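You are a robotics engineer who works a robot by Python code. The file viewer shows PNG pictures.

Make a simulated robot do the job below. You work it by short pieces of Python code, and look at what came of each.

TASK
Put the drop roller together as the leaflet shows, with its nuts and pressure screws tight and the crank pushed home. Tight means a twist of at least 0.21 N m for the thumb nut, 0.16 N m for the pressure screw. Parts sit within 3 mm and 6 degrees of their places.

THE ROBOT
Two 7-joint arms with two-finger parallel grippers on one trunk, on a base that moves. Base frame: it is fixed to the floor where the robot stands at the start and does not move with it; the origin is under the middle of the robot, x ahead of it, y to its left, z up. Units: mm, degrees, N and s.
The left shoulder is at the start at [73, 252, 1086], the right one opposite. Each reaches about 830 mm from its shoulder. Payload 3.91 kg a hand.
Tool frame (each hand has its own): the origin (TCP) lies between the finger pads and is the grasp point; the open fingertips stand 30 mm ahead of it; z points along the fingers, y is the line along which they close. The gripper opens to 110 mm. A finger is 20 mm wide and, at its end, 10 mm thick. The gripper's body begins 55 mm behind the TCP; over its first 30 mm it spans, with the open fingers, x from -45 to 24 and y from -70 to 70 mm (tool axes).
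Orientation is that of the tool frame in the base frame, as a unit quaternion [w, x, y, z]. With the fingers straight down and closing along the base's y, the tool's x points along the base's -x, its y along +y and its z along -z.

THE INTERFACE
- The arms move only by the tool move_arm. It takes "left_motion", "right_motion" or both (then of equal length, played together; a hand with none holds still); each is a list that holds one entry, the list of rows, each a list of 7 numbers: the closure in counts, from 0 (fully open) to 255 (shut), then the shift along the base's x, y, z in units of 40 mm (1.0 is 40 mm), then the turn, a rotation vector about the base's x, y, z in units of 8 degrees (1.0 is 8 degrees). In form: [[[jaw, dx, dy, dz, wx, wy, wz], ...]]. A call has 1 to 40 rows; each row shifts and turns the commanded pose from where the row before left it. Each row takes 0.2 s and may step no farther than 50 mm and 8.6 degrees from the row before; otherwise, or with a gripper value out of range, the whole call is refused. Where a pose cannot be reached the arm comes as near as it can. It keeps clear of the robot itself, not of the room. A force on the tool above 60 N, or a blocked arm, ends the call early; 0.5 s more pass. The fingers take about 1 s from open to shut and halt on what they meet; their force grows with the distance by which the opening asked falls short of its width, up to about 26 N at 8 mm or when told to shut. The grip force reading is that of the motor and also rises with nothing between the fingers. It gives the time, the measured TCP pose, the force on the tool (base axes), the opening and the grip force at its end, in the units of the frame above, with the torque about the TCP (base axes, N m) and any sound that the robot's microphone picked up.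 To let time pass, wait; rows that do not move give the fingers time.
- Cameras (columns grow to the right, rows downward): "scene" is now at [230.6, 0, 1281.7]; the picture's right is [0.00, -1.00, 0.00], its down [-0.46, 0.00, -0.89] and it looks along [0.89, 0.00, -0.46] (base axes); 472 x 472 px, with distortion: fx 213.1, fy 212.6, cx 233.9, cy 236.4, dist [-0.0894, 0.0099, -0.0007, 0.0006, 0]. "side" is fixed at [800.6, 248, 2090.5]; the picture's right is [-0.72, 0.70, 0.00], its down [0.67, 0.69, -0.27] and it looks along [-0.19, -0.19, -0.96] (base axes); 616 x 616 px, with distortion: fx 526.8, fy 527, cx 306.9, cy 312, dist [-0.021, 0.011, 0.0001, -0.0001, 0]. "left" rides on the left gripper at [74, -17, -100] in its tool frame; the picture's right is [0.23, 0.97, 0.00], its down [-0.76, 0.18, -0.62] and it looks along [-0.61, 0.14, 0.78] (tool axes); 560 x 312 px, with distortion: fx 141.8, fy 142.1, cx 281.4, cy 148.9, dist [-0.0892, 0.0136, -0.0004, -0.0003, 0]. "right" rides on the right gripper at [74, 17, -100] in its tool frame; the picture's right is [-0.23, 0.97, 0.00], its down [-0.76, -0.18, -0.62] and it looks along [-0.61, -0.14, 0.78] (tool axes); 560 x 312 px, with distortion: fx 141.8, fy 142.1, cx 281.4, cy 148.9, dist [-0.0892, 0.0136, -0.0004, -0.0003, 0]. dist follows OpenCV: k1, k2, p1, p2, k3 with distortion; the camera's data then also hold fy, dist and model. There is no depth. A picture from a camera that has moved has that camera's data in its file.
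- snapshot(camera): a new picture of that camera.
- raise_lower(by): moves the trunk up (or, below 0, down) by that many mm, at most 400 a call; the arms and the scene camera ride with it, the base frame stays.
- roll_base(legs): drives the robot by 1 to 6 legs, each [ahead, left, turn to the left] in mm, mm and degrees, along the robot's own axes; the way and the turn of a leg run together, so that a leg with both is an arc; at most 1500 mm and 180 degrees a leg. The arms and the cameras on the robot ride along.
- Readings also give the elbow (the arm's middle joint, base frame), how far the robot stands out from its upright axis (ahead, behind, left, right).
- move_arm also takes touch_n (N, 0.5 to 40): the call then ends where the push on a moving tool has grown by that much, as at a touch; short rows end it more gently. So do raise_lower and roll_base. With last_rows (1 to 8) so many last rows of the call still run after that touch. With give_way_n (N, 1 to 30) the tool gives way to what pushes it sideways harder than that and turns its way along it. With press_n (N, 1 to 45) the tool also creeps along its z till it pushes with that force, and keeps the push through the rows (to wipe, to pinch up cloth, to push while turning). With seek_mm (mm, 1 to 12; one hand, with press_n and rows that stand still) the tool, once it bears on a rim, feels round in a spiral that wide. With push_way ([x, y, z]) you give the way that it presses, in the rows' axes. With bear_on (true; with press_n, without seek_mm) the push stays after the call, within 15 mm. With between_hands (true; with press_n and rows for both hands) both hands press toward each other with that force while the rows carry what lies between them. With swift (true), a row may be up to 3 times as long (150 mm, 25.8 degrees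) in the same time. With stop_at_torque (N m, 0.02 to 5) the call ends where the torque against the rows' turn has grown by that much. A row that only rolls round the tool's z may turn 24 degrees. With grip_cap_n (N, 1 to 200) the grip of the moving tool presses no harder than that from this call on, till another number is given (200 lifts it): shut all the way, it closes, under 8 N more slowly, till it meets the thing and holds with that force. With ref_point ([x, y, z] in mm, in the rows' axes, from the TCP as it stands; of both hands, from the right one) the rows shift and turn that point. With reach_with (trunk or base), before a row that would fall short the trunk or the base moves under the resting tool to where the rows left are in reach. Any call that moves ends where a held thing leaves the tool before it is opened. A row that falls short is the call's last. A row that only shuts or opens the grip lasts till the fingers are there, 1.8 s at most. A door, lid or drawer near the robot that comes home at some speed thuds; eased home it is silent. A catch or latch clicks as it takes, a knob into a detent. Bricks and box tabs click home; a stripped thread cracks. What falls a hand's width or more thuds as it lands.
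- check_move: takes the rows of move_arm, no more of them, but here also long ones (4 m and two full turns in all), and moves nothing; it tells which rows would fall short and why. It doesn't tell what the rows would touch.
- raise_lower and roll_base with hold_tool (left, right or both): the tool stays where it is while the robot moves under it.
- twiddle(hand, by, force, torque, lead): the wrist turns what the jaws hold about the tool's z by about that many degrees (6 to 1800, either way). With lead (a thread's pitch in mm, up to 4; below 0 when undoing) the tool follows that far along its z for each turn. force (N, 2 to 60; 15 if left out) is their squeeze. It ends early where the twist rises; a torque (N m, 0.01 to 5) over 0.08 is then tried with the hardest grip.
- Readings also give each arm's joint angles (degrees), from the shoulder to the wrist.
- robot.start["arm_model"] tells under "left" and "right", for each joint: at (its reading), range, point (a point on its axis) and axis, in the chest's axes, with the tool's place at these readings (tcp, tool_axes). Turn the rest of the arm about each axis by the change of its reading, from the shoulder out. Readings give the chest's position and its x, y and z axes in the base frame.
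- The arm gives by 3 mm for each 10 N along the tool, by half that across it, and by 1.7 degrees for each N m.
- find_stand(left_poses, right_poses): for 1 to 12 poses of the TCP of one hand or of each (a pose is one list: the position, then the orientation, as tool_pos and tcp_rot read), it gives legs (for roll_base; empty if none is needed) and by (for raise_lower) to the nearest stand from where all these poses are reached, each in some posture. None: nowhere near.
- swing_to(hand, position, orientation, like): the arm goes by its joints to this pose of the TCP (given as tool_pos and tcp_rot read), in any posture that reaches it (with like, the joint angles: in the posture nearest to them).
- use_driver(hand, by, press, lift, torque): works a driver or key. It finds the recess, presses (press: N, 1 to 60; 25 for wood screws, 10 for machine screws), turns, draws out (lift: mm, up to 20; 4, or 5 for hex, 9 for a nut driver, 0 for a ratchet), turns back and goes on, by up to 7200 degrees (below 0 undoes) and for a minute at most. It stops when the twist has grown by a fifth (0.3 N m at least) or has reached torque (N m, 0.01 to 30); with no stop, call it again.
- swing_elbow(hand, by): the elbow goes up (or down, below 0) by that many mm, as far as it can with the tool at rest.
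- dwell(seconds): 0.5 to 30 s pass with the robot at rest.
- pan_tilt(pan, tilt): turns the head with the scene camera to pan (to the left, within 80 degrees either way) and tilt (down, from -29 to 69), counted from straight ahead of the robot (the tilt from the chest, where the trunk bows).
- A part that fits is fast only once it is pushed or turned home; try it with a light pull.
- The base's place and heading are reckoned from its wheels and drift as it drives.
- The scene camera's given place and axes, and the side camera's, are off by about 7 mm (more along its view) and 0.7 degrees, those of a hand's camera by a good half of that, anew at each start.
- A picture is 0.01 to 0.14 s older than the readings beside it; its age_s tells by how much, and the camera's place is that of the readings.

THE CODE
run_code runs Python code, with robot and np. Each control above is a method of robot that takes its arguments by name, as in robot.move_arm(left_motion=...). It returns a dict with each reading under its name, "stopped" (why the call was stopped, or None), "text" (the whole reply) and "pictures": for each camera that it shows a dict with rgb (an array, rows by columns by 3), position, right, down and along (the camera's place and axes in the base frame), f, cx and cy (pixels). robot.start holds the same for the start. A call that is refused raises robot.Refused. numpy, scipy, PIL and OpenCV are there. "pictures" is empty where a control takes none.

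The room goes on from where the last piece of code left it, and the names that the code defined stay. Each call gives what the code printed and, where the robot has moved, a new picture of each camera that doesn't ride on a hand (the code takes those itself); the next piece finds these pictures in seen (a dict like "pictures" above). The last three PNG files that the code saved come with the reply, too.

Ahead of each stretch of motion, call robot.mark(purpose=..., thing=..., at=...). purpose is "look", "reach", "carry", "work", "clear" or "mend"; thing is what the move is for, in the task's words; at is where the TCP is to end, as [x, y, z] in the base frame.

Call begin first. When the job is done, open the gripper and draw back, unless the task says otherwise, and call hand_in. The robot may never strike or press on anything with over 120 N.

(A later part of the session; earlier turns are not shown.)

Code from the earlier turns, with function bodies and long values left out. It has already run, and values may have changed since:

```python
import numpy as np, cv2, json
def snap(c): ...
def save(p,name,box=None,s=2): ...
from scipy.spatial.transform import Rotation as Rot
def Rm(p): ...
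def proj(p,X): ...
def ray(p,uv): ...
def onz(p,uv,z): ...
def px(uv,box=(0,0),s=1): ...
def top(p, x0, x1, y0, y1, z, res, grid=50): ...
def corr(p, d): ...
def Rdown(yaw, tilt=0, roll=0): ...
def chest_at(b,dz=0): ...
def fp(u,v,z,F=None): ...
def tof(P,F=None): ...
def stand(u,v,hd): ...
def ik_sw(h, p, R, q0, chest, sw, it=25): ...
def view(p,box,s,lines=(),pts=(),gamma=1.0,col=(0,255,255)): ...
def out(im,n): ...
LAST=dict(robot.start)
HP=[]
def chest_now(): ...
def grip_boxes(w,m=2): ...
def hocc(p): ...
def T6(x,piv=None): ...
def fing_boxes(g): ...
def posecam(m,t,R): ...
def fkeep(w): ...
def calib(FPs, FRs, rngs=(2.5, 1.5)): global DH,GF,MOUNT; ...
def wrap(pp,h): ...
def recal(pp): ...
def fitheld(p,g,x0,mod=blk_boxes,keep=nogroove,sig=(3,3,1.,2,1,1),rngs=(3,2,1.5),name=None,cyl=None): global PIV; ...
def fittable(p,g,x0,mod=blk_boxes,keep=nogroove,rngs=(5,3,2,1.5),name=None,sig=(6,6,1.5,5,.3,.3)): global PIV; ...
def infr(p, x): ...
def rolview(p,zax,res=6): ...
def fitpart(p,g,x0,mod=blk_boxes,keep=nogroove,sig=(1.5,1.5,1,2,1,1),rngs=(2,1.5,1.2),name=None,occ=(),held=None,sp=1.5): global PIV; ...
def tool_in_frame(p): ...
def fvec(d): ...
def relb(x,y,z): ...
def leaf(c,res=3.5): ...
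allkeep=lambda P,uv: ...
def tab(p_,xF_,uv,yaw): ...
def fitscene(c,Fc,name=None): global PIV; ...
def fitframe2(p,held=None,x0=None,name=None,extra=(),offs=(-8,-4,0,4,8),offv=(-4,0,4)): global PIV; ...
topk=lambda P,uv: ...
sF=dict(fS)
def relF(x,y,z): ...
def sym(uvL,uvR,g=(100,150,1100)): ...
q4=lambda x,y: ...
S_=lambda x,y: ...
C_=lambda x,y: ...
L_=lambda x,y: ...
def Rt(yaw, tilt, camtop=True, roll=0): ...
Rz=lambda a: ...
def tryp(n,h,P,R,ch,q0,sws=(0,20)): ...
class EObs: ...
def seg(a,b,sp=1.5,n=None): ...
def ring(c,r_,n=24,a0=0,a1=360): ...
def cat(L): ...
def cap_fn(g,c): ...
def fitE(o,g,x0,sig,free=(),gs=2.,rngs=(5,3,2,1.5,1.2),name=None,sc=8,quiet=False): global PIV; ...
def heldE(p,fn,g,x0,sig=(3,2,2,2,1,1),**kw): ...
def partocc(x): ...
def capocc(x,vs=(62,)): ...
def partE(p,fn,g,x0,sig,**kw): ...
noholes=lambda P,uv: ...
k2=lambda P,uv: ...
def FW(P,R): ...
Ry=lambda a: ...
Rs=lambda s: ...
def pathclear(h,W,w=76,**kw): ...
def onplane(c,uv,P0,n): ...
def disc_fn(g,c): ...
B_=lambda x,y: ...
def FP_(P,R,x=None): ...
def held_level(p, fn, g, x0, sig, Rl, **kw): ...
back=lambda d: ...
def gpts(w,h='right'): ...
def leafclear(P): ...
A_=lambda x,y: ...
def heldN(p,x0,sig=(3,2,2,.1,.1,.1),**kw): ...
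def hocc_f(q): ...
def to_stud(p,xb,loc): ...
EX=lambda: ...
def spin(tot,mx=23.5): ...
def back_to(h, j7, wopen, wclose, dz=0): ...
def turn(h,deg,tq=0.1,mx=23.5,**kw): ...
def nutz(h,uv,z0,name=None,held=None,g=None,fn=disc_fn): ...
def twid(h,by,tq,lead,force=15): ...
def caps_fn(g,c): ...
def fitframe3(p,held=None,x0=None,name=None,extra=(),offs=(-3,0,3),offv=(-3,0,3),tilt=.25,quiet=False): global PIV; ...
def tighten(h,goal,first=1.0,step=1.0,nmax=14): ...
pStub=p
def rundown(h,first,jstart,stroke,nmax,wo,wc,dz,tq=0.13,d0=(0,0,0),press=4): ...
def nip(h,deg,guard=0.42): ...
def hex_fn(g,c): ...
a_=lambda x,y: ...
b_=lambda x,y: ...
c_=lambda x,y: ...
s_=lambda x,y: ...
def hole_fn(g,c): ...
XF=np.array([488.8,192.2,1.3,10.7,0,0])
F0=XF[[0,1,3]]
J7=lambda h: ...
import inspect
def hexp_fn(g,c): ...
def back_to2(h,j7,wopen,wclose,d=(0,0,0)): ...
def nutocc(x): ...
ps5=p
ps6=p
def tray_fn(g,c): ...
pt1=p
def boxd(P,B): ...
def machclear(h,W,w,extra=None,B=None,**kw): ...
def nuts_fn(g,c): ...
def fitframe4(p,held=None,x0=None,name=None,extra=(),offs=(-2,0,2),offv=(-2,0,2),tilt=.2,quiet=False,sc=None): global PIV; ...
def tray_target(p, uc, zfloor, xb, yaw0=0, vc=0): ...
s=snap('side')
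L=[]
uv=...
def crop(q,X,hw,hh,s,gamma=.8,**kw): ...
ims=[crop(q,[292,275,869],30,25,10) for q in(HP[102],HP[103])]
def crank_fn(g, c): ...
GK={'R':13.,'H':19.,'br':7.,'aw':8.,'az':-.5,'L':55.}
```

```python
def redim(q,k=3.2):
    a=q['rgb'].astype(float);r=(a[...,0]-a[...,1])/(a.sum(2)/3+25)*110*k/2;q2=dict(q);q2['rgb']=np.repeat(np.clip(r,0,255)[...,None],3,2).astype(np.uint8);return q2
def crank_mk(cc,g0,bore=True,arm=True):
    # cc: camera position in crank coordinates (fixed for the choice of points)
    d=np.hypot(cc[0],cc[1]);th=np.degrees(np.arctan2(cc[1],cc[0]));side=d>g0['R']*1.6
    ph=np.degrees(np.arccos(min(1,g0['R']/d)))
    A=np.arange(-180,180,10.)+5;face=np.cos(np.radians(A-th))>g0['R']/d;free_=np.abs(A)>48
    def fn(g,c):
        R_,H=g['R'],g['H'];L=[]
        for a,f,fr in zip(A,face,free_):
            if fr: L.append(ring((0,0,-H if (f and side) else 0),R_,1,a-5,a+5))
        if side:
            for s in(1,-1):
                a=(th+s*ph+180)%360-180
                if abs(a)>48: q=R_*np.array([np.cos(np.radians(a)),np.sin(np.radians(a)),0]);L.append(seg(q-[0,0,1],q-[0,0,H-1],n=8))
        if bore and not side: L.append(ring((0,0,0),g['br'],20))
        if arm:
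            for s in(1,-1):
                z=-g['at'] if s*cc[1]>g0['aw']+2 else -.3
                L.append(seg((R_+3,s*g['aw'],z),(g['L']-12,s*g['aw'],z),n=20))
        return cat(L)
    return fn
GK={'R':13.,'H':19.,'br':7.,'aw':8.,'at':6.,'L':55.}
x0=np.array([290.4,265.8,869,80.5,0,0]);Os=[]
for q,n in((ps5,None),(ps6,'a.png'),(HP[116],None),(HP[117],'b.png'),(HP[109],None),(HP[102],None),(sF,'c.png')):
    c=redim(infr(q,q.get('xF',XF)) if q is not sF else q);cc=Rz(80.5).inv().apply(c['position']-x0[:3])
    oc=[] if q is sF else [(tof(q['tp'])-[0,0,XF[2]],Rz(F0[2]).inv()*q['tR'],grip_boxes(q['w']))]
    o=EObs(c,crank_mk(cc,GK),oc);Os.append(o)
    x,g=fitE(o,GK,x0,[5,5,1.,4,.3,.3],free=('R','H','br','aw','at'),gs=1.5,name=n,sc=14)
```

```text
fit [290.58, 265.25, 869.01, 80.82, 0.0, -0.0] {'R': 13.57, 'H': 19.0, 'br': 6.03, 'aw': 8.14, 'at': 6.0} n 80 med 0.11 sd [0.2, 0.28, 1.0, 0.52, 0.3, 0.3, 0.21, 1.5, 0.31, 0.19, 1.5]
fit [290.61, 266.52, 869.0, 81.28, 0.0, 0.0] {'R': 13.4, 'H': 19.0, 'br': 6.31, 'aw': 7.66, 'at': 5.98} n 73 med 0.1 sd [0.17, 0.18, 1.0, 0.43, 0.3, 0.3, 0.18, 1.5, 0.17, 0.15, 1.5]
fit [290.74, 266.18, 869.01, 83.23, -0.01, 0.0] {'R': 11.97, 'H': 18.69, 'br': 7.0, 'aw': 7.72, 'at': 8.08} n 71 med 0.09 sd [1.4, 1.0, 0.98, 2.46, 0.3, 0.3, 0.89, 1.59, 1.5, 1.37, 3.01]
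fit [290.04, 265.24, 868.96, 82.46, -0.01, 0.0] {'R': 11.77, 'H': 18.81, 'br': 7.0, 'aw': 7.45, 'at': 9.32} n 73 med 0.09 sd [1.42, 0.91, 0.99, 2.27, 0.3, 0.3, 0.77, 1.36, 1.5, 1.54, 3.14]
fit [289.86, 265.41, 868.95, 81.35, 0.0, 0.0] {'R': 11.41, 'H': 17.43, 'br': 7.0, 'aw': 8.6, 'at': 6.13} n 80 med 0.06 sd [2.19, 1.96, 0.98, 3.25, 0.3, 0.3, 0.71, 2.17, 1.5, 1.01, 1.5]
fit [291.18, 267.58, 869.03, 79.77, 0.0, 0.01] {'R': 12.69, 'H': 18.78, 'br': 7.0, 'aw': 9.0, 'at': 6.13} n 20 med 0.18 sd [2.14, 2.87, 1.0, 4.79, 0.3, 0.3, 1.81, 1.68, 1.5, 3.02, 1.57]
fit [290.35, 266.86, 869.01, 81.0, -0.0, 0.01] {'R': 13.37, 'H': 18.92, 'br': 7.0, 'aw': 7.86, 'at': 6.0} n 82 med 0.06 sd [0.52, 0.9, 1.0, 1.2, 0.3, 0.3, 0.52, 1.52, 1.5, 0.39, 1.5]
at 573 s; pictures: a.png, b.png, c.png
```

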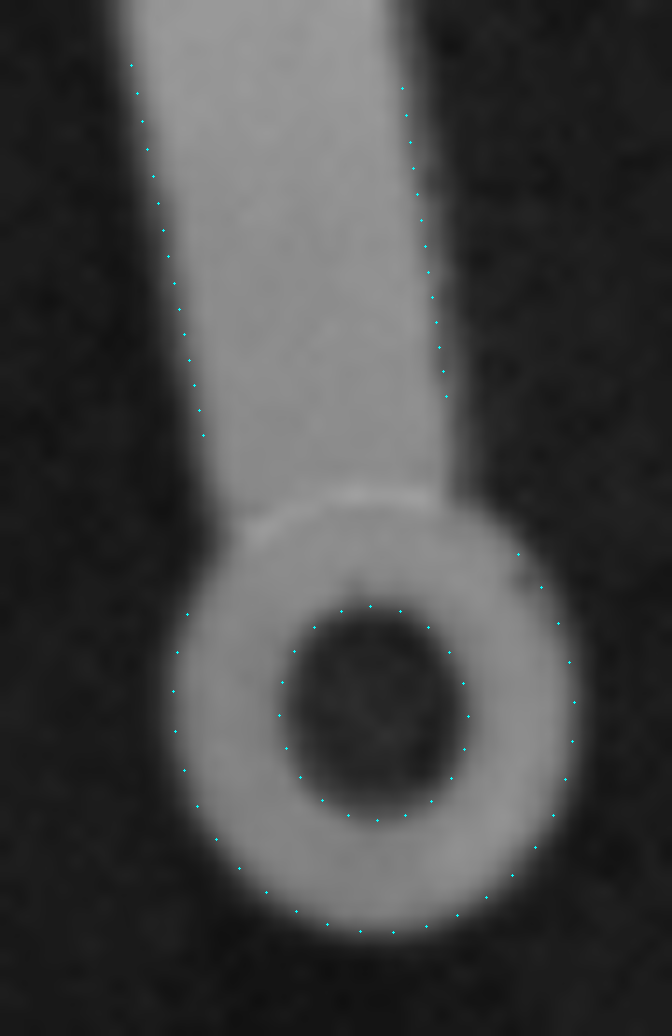

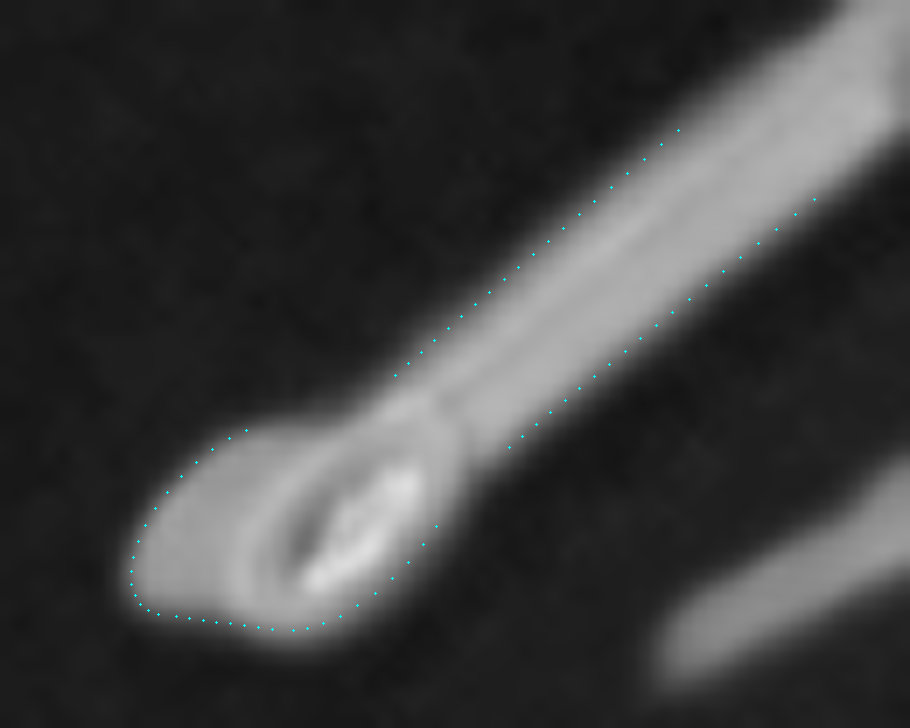

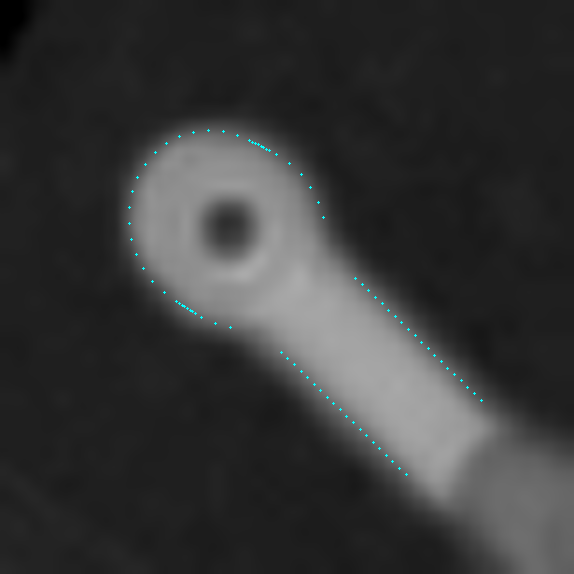

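```python
ca=px(sF,None) if False else None
# handle top from the side camera and picture 109
uv0=proj(sF,np.array([[294,290,875.]]))[0];b0=np.array([int(uv0[0]-32),int(uv0[1]-32)])
for nm,q in(('top',(687,660)),('hub',(330,340))):
    uv=b0+(np.array(q)+.5)/14-.5
    print(nm,[onz(sF,uv,z).round(1).tolist() for z in(869,900,915,930)])
RCM=Rot.from_matrix(np.array([[0,0,-1],[1,0,0],[0,-1,0.]]).T)
def grasp_c(t,vt=8.5,zlow=2.5):
    # tool pose in crank coordinates (origin: hub's top face)
    R=Rt(0,t,True);zt=R.apply([0,0,1]);s,c=np.sin(np.radians(t)),np.cos(np.radians(t))
    tip=np.array([vt,0,-19+zlow+10*s]);return tip-30*zt,R
bR=stand(-363,-197,22);chR=chest_at(bR);chL=chest_now();qn=LAST['left_joint angles']
for t in(40,45,50,55):
    Pg,Rg=grasp_c(t);print('lean',t,Pg.round(1))
    P=np.array([290.5,266,869])+Rz(81).apply(Pg);R=Rz(81)*Rg
    tryp(' pick','left',P,R,chL,[70,55,-55,50,-100,80,110],sws=(0,20,40))
    for off in(0,28):
        P=np.array([0,-102.5-off,929])+RCM.apply(Pg);R=RCM*Rg
        tryp(' mount%d'%off,'left',P,R,chR,[60,40,-60,80,-90,100,-40],sws=(0,20,40,60))
```

```text
top [[297.8, 334.4, 869.0], [298.3, 325.7, 900.0], [298.6, 321.4, 915.0], [298.8, 317.2, 930.0]]
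hub [[290.1, 265.5, 869.0], [290.8, 258.5, 900.0], [291.2, 255.1, 915.0], [291.5, 251.7, 930.0]]
lean 40 [-10.8   0.   12.9]
 pick 0 D 610 el [ -21.  136. 1131.] q [  67.   54.  -69.   47. -141.   74.  100.] mar 23.0
 pick 20 D 610 el [  -7.  135. 1164.] q [  80.   55.  -99.   47. -125.   68.  106.] mar 39.0
 pick 40 D 610 el [   9.  122. 1192.] q [  92.   52. -127.   47. -108.   60.  111.] mar 20.0
 mount0 0 D 569 el [-126.    7. 1150.] q [  83.  -22. -107.   66. -118.  122.  -22.] mar -7.0
 mount0 20 D 569 el [-117.  -10. 1198.] q [  94.  -26. -120.   66. -100.  111.  -18.] mar -3.0
 mount0 40 D 569 el [-120.  -40. 1241.] q [ 104.  -33. -132.   66.  -83.  100.  -18.] mar -10.0
 mount0 60 D 569 el [-134.  -79. 1272.] q [ 112.  -40. -144.   66.  -67.   89.  -20.] mar -17.0
 mount28 0 D 584 el [-131.  -24. 1150.] q [  83.  -28. -108.   60. -118.  121.  -23.] mar -6.0
 mount28 20 D 584 el [-124.  -39. 1194.] q [  93.  -31. -120.   60.  -99.  111.  -19.] mar -8.0
 mount28 40 D 584 el [-128.  -65. 1232.] q [ 102.  -37. -133.   60.  -82.  101.  -19.] mar -14.0
 mount28 60 D 584 el [-142.  -99. 1260.] q [ 110.  -44. -145.   60.  -65.   91.  -22.] mar -21.0
lean 45 [-12.7   0.   11.8]
 pick 0 D 609 el [ -21.  132. 1125.] q [  66.   53.  -69.   48. -147.   76.  104.] mar 17.0
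 pick 20 D 609 el [  -6.  131. 1158.] q [  79.   54.  -98.   48. -131.   70.  111.] mar 33.0
 pick 40 D 609 el [  11.  117. 1186.] q [  91.   51. -126.   48. -114.   63.  116.] mar 21.0
 mount0 0 D 558 el [-122.   23. 1157.] q [  85.  -20. -106.   70. -116.  118.  -21.] mar -3.0
 mount0 20 D 558 el [-114.    6. 1209.] q [  96.  -24. -118.   70.  -98.  107.  -17.] mar -1.0
 mount0 40 D 558 el [-117.  -26. 1255.] q [ 106.  -30. -130.   70.  -82.   95.  -17.] mar -7.0
 mount0 60 D 558 el [-131.  -67. 1289.] q [ 116.  -38. -142.   70.  -66.   84.  -20.] mar -15.0
 mount28 0 D 573 el [-126.   -7. 1157.] q [  84.  -25. -106.   65. -115.  118.  -21.] mar -3.0
 mount28 20 D 573 el [-119.  -22. 1205.] q [  95.  -29. -119.   65.  -97.  107.  -18.] mar -6.0
 mount28 40 D 573 el [-123.  -51. 1247.] q [ 105.  -34. -131.   65.  -81.   96.  -18.] mar -11.0
 mount28 60 D 573 el [-138.  -88. 1278.] q [ 114.  -42. -142.   65.  -64.   86.  -21.] mar -19.0
lean 50 [-14.5  -0.   10.4]
 pick 0 D 608 el [ -20.  127. 1118.] q [  65.   52.  -69.   48. -152.   77.  107.] mar 12.0
 pick 20 D 608 el [  -4.  125. 1150.] q [  77.   53.  -98.   48. -136.   72.  114.] mar 28.0
 pick 40 D 608 el [  13.  111. 1179.] q [  89.   50. -126.   48. -120.   65.  120.] mar 21.0
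 mount0 0 D 547 el [-120.   39. 1164.] q [  87.  -17. -104.   74. -113.  115.  -19.] mar -0.0
 mount0 20 D 547 el [-111.   22. 1219.] q [  98.  -21. -117.   74.  -97.  103.  -16.] mar 2.0
 mount0 40 D 547 el [-114.  -11. 1268.] q [ 109.  -27. -129.   74.  -81.   90.  -16.] mar -4.0
 mount0 60 D 547 el [-129.  -55. 1304.] q [ 118.  -35. -140.   74.  -65.   79.  -20.] mar -12.0
 mount28 0 D 562 el [-122.   11. 1164.] q [  86.  -22. -105.   69. -113.  115.  -20.] mar 0.0
 mount28 20 D 562 el [-115.   -6. 1215.] q [  97.  -26. -117.   69.  -95.  103.  -17.] mar -3.0
 mount28 40 D 562 el [-119.  -36. 1260.] q [ 108.  -32. -129.   69.  -79.   92.  -17.] mar -9.0
 mount28 60 D 562 el [-135.  -75. 1294.] q [ 117.  -39. -140.   69.  -63.   81.  -21.] mar -16.0
lean 55 [-16.1   0.    8.9]
 pick 0 D 610 el [ -18.  119. 1110.] q [  64.   50.  -70.   48. -158.   79.  110.] mar 6.0
 pick 20 D 610 el [  -3.  117. 1142.] q [  76.   51.  -97.   48. -141.   74.  117.] mar 23.0
 pick 40 D 610 el [  15.  104. 1169.] q [  87.   49. -124.   48. -125.   68.  123.] mar 23.0
 mount0 0 D 536 el [-119.   56. 1170.] q [  88.  -14. -103.   78. -111.  111.  -18.] mar 4.0
 mount0 20 D 536 el [-110.   38. 1228.] q [ 100.  -18. -116.   78.  -95.   99.  -15.] mar 5.0
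 mount0 40 D 536 el [-113.    5. 1279.] q [ 111.  -24. -128.   78.  -80.   86.  -16.] mar -1.0
 mount0 60 D 536 el [-128.  -41. 1317.] q [ 121.  -33. -139.   78.  -64.   73.  -20.] mar -10.0
 mount28 0 D 551 el [-119.   28. 1170.] q [  87.  -19. -103.   73. -110.  111.  -18.] mar 4.0
 mount28 20 D 551 el [-112.   11. 1225.] q [  99.  -23. -116.   73.  -94.   99.  -16.] mar 0.0
 mount28 40 D 551 el [-116.  -20. 1273.] q [ 110.  -29. -127.   73.  -78.   87.  -17.] mar -6.0
 mount28 60 D 551 el [-132.  -62. 1308.] q [ 120.  -37. -139.   73.  -62.   75.  -21.] mar -14.0
at 573 s; pictures: none, as the robot has not moved
```

```python
print(LAST['stands out'],LAST['trunk travel left (down, up)'])
import time
def best_sw(h,poses,ch,q0,sws,vlim=(-755,275),zmin=0):
    b=(-99,None,None)
    for sw in sws:
        m=99;qs=[]
        for P,R in poses:
            qq,D,el,mar=ik_sw(h,fp(*P),Rz(F0[2])*R,q0,ch,sw,it=15);e=tof(el)
            m=min(m,mar[:6].min(),(632-D)/1.5,(D-258)/1.5,(e[1]-vlim[0])/2+5,(vlim[1]-e[1])/2+5,(e[2]-zmin)/2+5);qs.append((qq.round().tolist(),e.round().tolist(),round(D)))
        if m>b[0]: b=(round(float(m),1),sw,qs)
    return b
t_=50;Pg,Rg=grasp_c(t_)
MO=[(np.array([0,-102.5-off,929])+RCM.apply(Pg),RCM*Rg) for off in(0,28)]
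TP=[([254.9,-606.6,885],Rdown(-81.6))];NB=[([-70,0,978],Rdown(0)),([-107,0,1002],Rdown(0))]
t0=time.time();RES=[]
for hd in(-10,0,8,15,22,28):
  for u in(-360,-400):
    for v in(-160,-200,-240,-280,-320):
        ch=chest_at(stand(u,v,hd))
        a=best_sw('left',MO,ch,[90,-5,-105,80,-100,100,-20],(0,15,30,45,60),zmin=1150)
        b=best_sw('right',TP,ch,[70,55,-55,50,-100,80,-60],(0,20,40,60))
        c=best_sw('right',NB,ch,[80,10,-90,90,-90,90,-60],(0,15,30),zmin=1120)
        RES.append((hd,u,v,a,b,c));print(hd,u,v,a[:2],b[:2],c[:2])
print(time.time()-t0)
```

```text
[682.0, 280.0, 649.0, 412.0] [-497.0, 17.0]
-10 -360 -160 (20.2, 30) (-41.6, 60) (-0.1, 0)
-10 -360 -200 (20.5, 30) (-34.7, 0) (-7.4, 0)
-10 -360 -240 (18.9, 30) (-29.4, 60) (-15.8, 0)
-10 -360 -280 (17.1, 30) (-25.5, 0) (-26.7, 0)
-10 -360 -320 (15.1, 30) (-23.3, 60) (-41.5, 0)
-10 -400 -160 (18.6, 30) (-66.4, 60) (-0.5, 0)
-10 -400 -200 (19.8, 30) (-59.9, 60) (-8.5, 0)
-10 -400 -240 (19.7, 30) (-54.8, 0) (-18.1, 0)
-10 -400 -280 (18.2, 30) (-51.2, 60) (-36.9, 30)
-10 -400 -320 (16.5, 30) (-49.1, 60) (-41.9, 0)
0 -360 -160 (10.7, 30) (-14.4, 60) (8.3, 0)
0 -360 -200 (17.0, 30) (-7.2, 60) (1.5, 0)
0 -360 -240 (20.4, 30) (-1.5, 0) (-5.7, 0)
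0 -360 -280 (19.9, 30) (2.5, 40) (-14.6, 0)
0 -360 -320 (18.4, 30) (4.9, 0) (-29.4, 0)
0 -400 -160 (10.4, 30) (-39.0, 60) (9.6, 0)
0 -400 -200 (16.9, 30) (-32.1, 0) (2.3, 0)
0 -400 -240 (19.3, 30) (-26.8, 60) (-6.1, 0)
0 -400 -280 (20.1, 30) (-23.0, 60) (-16.8, 0)
0 -400 -320 (19.6, 30) (-20.8, 60) (-32.3, 0)
8 -360 -160 (6.7, 15) (5.8, 40) (15.3, 0)
8 -360 -200 (9.0, 30) (13.6, 40) (8.8, 0)
8 -360 -240 (15.4, 30) (19.8, 0) (1.9, 0)
8 -360 -280 (20.2, 30) (24.2, 20) (-5.7, 0)
8 -360 -320 (20.5, 30) (26.9, 20) (-15.9, 0)
8 -400 -160 (4.9, 15) (-18.5, 60) (17.3, 0)
8 -400 -200 (8.2, 15) (-11.1, 0) (10.5, 0)
8 -400 -240 (14.5, 30) (-5.3, 0) (3.2, 0)
8 -400 -280 (19.6, 30) (-1.2, 40) (-5.7, 0)
8 -400 -320 (20.5, 30) (1.4, 0) (-19.7, 0)
15 -360 -160 (-0.7, 15) (21.9, 0) (21.5, 0)
15 -360 -200 (6.3, 15) (30.3, 20) (15.3, 0)
15 -360 -240 (8.6, 15) (37.1, 0) (8.8, 0)
15 -360 -280 (14.7, 30) (29.6, 20) (1.7, 0)
15 -360 -320 (20.6, 30) (17.9, 20) (-6.5, 0)
15 -400 -160 (-1.3, 0) (-2.1, 0) (24.1, 0)
15 -400 -200 (4.0, 15) (5.8, 40) (17.6, 0)
15 -400 -240 (9.2, 15) (12.2, 40) (10.7, 0)
15 -400 -280 (13.1, 30) (16.9, 20) (3.2, 0)
15 -400 -320 (19.2, 30) (19.9, 20) (-6.8, 0)
22 -360 -160 (-5.5, 0) (35.9, 0) (27.8, 0)
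22 -360 -200 (-0.2, 0) (45.0, 20) (21.9, 0)
22 -360 -240 (5.9, 15) (35.8, 20) (15.7, 0)
22 -360 -280 (9.5, 15) (22.2, 20) (9.2, 0)
22 -360 -320 (14.0, 30) (10.3, 20) (1.8, 0)
22 -400 -160 (-10.3, 0) (12.3, 40) (29.1, 0)
22 -400 -200 (-2.0, 0) (21.1, 0) (24.8, 0)
22 -400 -240 (2.9, 15) (28.2, 20) (18.3, 0)
22 -400 -280 (9.5, 15) (33.7, 0) (11.4, 0)
22 -400 -320 (11.5, 30) (26.1, 20) (3.4, 0)
28 -360 -160 (-11.9, 0) (45.9, 20) (29.6, 15)
28 -360 -200 (-4.3, 0) (48.0, 20) (27.6, 0)
28 -360 -240 (1.1, 0) (32.5, 20) (21.8, 0)
28 -360 -280 (6.3, 15) (18.6, 20) (15.6, 0)
28 -360 -320 (10.9, 15) (6.3, 20) (8.8, 0)
28 -400 -160 (-18.4, 0) (22.8, 20) (32.8, 15)
28 -400 -200 (-9.3, 0) (32.4, 0) (29.2, 0)
28 -400 -240 (-1.7, 0) (40.3, 20) (24.9, 0)
28 -400 -280 (4.1, 0) (32.6, 20) (18.3, 0)
28 -400 -320 (8.8, 15) (20.0, 20) (11.1, 0)
5.845704555511475
at 573 s; pictures: none, as the robot has not moved
```

```python
def blueim(q):
    a=q['rgb'].astype(float);r=(a[...,2]-a[...,0])/(a.sum(2)/3+25)*170+50;q2=dict(q);q2['rgb']=np.repeat(np.clip(r,0,255)[...,None],3,2).astype(np.uint8);return q2
def box_mk(cc,g0):
    # silhouette of a box standing on z=0
    sx=[s*cc[0]>g0['a'] for s in(1,-1)];sy=[s*cc[1]>g0['b'] for s in(1,-1)]
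    def fn(g,c):
        a,b,H=g['a'],g['b'],g['H'];L=[]
        for i,s in enumerate((1,-1)):
            z=0 if sx[i] else H;L.append(seg((s*a,-b,z),(s*a,b,z),n=30))
            z=0 if sy[i] else H;L.append(seg((-a,s*b,z),(a,s*b,z),n=12))
            for j,e in enumerate((1,-1)):
                if sx[i]!=sy[j]: L.append(seg((s*a,e*b,0),(s*a,e*b,H),n=8))
        return cat(L)
    return fn
GB={'a':16.,'b':48.,'H':25.};xh=np.array([284.5,170,850.2,0,0,0]);Os=[]
for q in(pt1,HP[116],HP[117],HP[109],sF):
    c=blueim(infr(q,q.get('xF',XF)) if q is not sF else q)
    oc=[] if q is sF else [(tof(q['tp'])-[0,0,XF[2]],Rz(F0[2]).inv()*q['tR'],grip_boxes(q['w']))]
    Os.append(EObs(c,box_mk(c['position']-xh[:3],GB),oc))
x,g=fitE(Os,GB,xh,[4,4,.3,2,.1,.1],free=('a','b','H'),gs=6,rngs=(6,4,3,2,1.5),name='a.png',sc=9)
out(Os[2].draw(g,*T6(x),sc=9),'b.png')
```

```text
fit [285.77, 171.08, 850.2, -0.21, -0.01, 0.02] {'a': 16.69, 'b': 49.33, 'H': 23.76} n 497 med 0.22 sd [0.33, 0.21, 0.29, 0.44, 0.1, 0.11, 0.33, 0.23, 0.44]
at 573 s; pictures: a.png, b.png
```

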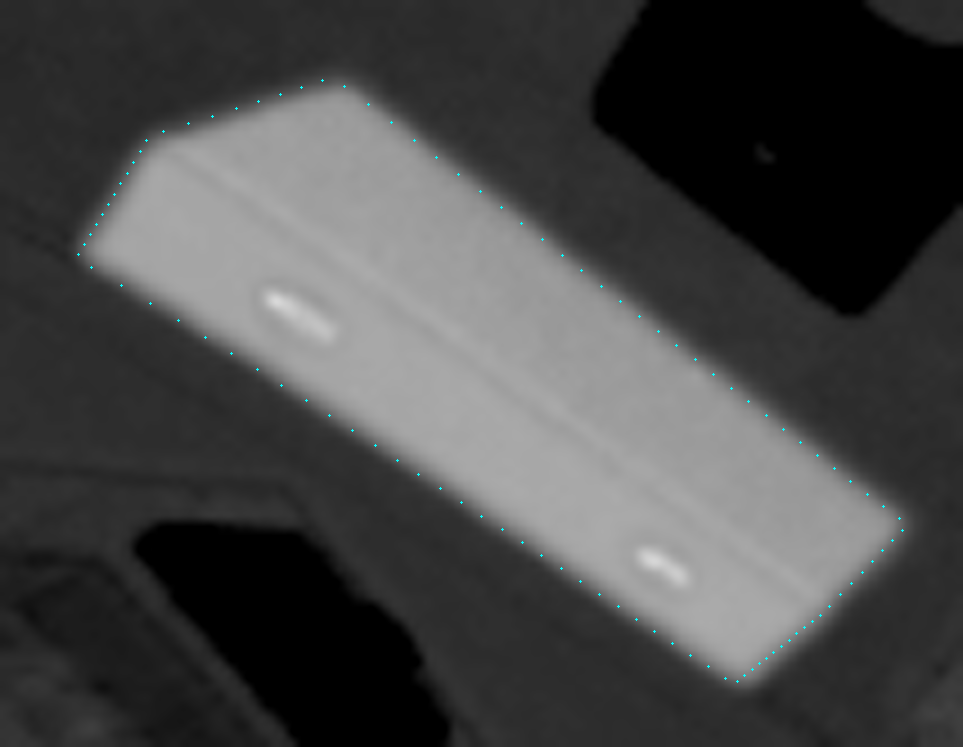

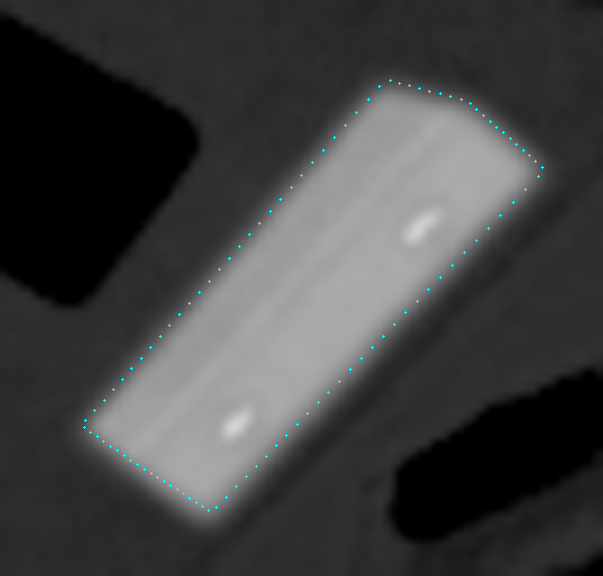

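```python
a=top(sF,-130,220,-420,-60,950,2.6);b=top(sF,-130,220,-420,-60,885,2.6)
out(np.hstack([a,b]),'a.png')
sc=snap('scene');cS=infr(sc,XF)
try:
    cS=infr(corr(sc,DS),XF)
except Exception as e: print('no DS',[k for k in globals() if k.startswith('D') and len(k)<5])
uv=proj(cS,np.array([[40,-260,920.]]))[0];print(uv)
out(view(cS,[uv[0]-110,uv[1]-70,uv[0]+90,min(472,uv[1]+70)],7),'b.png')
for q,n in((pStub,'c.png'),):
    save(q,n,None,2)
```

```text
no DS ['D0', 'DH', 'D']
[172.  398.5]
at 573 s; pictures: a.png, b.png, c.png
```

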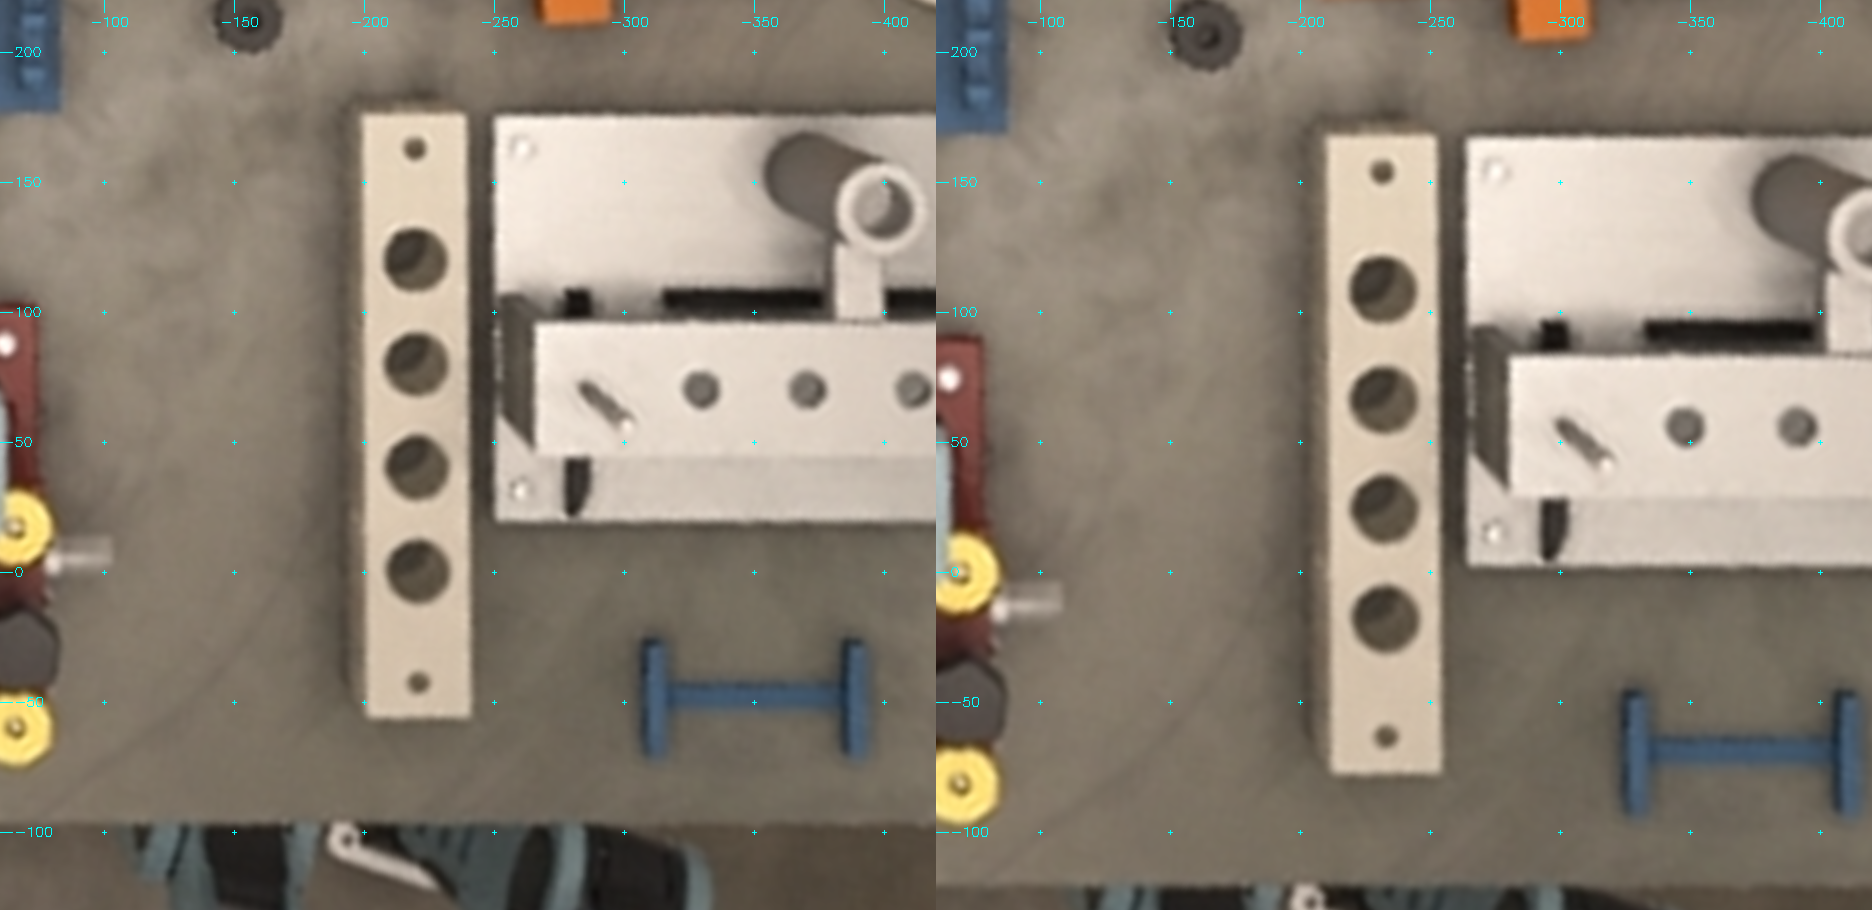

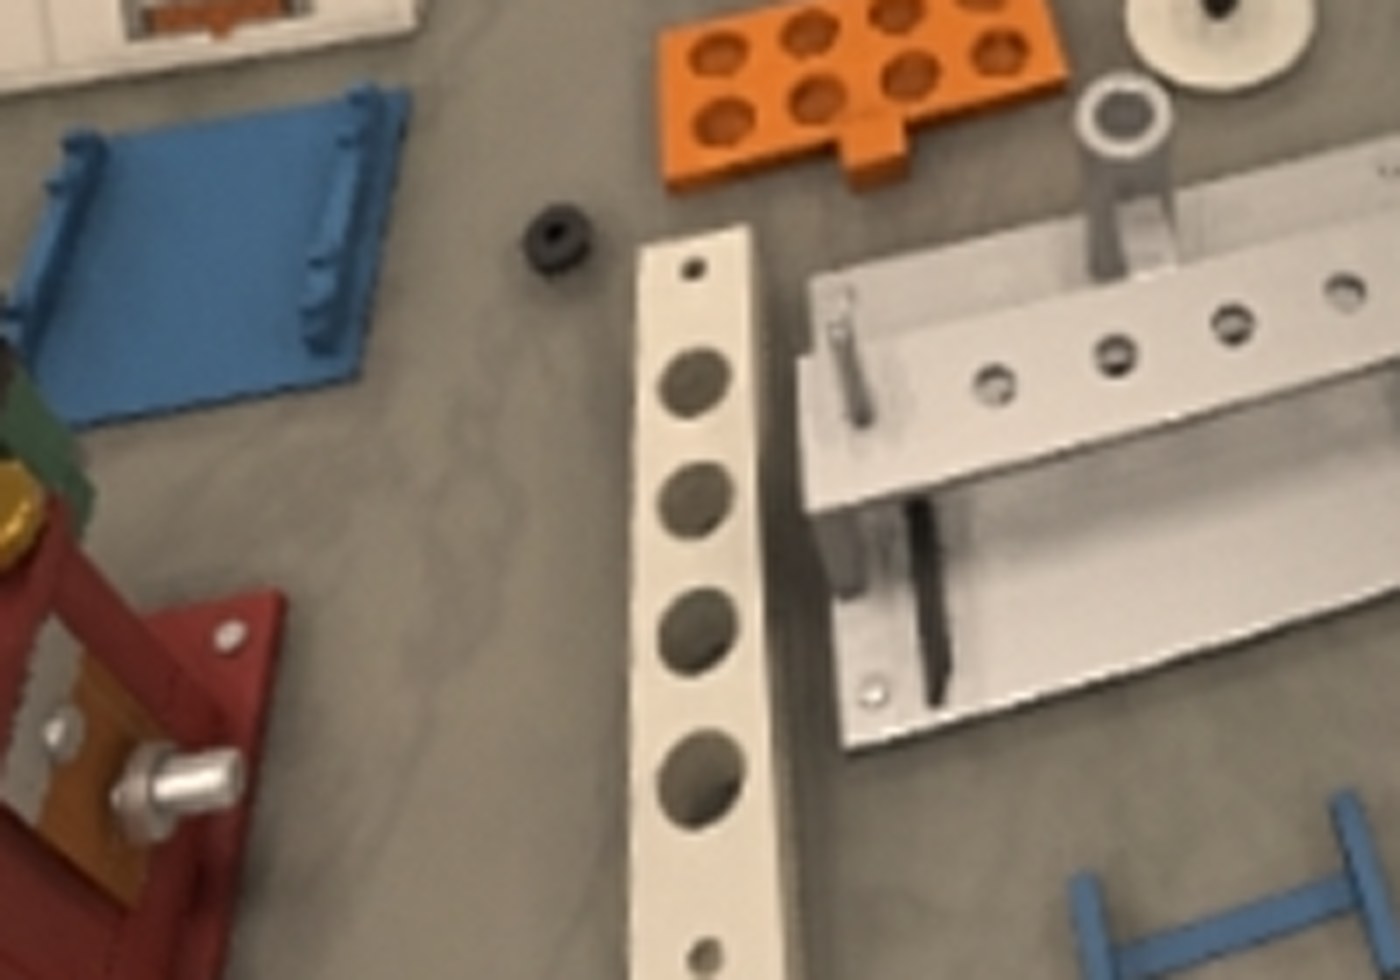

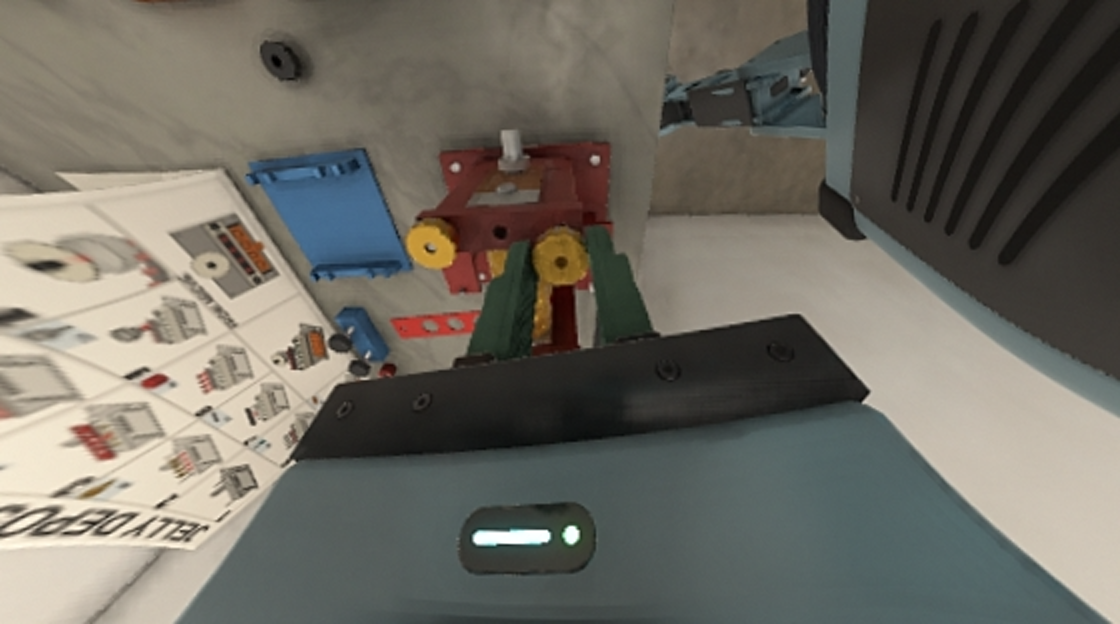

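```python
xs=fitscene(sc,F0);cS=infr(sc,xs)
uv0=proj(infr(sc,XF),np.array([[40,-260,920.]]))[0];b0=np.array([int(uv0[0]-110),int(uv0[1]-70)])
def tri2(L):
    A=np.zeros((3,3));b=np.zeros(3)
    for c,uv in L:
        d=ray(c,uv);d=np.ravel(d);d=d/np.linalg.norm(d);M=np.eye(3)-np.outer(d,d);A+=M;b+=M@c['position']
    X=np.linalg.solve(A,b);return X.round(1),[round(float(np.linalg.norm(proj(c,X[None])[0]-uv)),2) for c,uv in L]
for nm,q,P in(('near corner',(808,512),(44,-266,950)),('far corner',(797,358),(96,-266,950)),('hole1',(995,384),(70.4,-329.5,950)),('stud',(838,325),(57,-301,950))):
    uvs=b0+(np.array(q)+.5)/7-.5;print(nm,tri2([(cS,uvs),(sF,proj(sF,np.array([P],float))[0])]))
# stub
out(view(cS,[uv0[0]-110,uv0[1]+20,uv0[0]-60,uv0[1]+65],22,pts=[(0,v,929) for v in(-78.5,-83.5,-103.5)],gamma=.8),'a.png')
```

```text
fit [487.56, 187.96, 9.38, 10.52, 0.07, -0.12] n 376 med px 0.2 sd [0.58, 1.07, 1.76, 0.2, 0.25, 0.2]
near corner (array([  34.5, -270.3,  916.7]), [1.76, 1.52])
far corner (array([  87.5, -270. ,  914.8]), [1.91, 1.83])
hole1 (array([  61.6, -335.1,  915.7]), [1.88, 1.8])
stud (array([  61. , -290.5,  974. ]), [2.24, 2.05])
at 573 s; pictures: a.png
```

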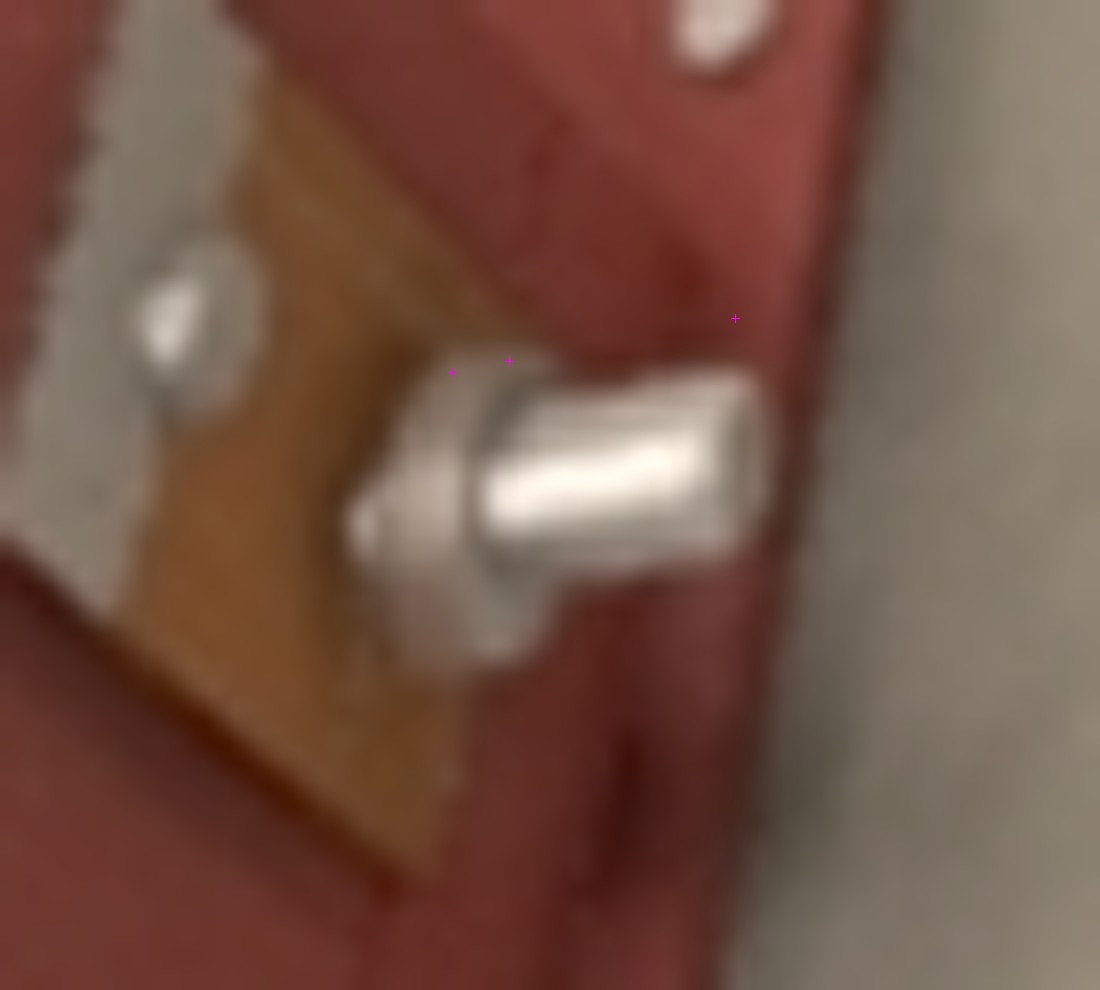

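```python
uvS=proj(sF,np.array([[44,-266,950.]]))[0];zs=[910,920,930,940,950];RP=np.array([np.ravel(onz(sF,uvS,z)) for z in zs]);print(RP.round(1))
ims=[]
for i,q in enumerate(HP):
    if 'xF' not in q: continue
    c=infr(q,q['xF']);d=(RP-c['position'])@Rm(c)[2]
    if (d<40).any(): continue
    uv=proj(c,RP)
    if (uv[:,0]>20).all() and (uv[:,0]<540).all() and (uv[:,1]>10).all() and (uv[:,1]<150).all():
        print(i,c['position'].round(),uv[2].round(),np.linalg.norm(uv[0]-uv[-1]).round())
        x0=int(np.clip(uv[2,0]-40,0,480));y0=int(np.clip(uv[2,1]-30,0,252))
        ims.append((np.linalg.norm(uv[0]-uv[-1]),view(c,[x0,y0,x0+80,y0+60],6,pts=RP)))
ims.sort(key=lambda a:-a[0]);ims=[a[1] for a in ims[:6]]
while len(ims)<6: ims.append(ims[-1]*0)
out(np.vstack([np.hstack(ims[:3]),np.hstack(ims[3:6])]),'a.png')
```

```text
[[  34.3 -275.1  910. ]
 [  36.7 -272.8  920. ]
 [  39.1 -270.5  930. ]
 [  41.6 -268.3  940. ]
 [  44.  -266.   950. ]]
20 [ 243. -391. 1187.] [420.  62.] 16.0
23 [ -75.   40. 1167.] [87. 77.] 21.0
26 [ 119.  -37. 1197.] [380. 116.] 10.0
27 [  77.  -41. 1198.] [389.  97.] 11.0
28 [  73.  -43. 1091.] [435. 122.] 25.0
43 [ -69.   78. 1172.] [141. 143.] 15.0
46 [ -69.  -49. 1146.] [180. 141.] 16.0
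48 [ -71.  -47. 1171.] [186. 134.] 14.0
50 [  23.  -30. 1172.] [143.  84.] 15.0
69 [ -27.  -96. 1157.] [139.  27.] 20.0
70 [ -28.  -94. 1145.] [129.  27.] 22.0
71 [ -27.  -94. 1144.] [129.  26.] 22.0
75 [ 102.  -88. 1137.] [431.  42.] 22.0
77 [ -26.  -98. 1161.] [138.  16.] 20.0
100 [ -35.   80. 1173.] [140. 138.] 14.0
at 573 s; pictures: a.png
```

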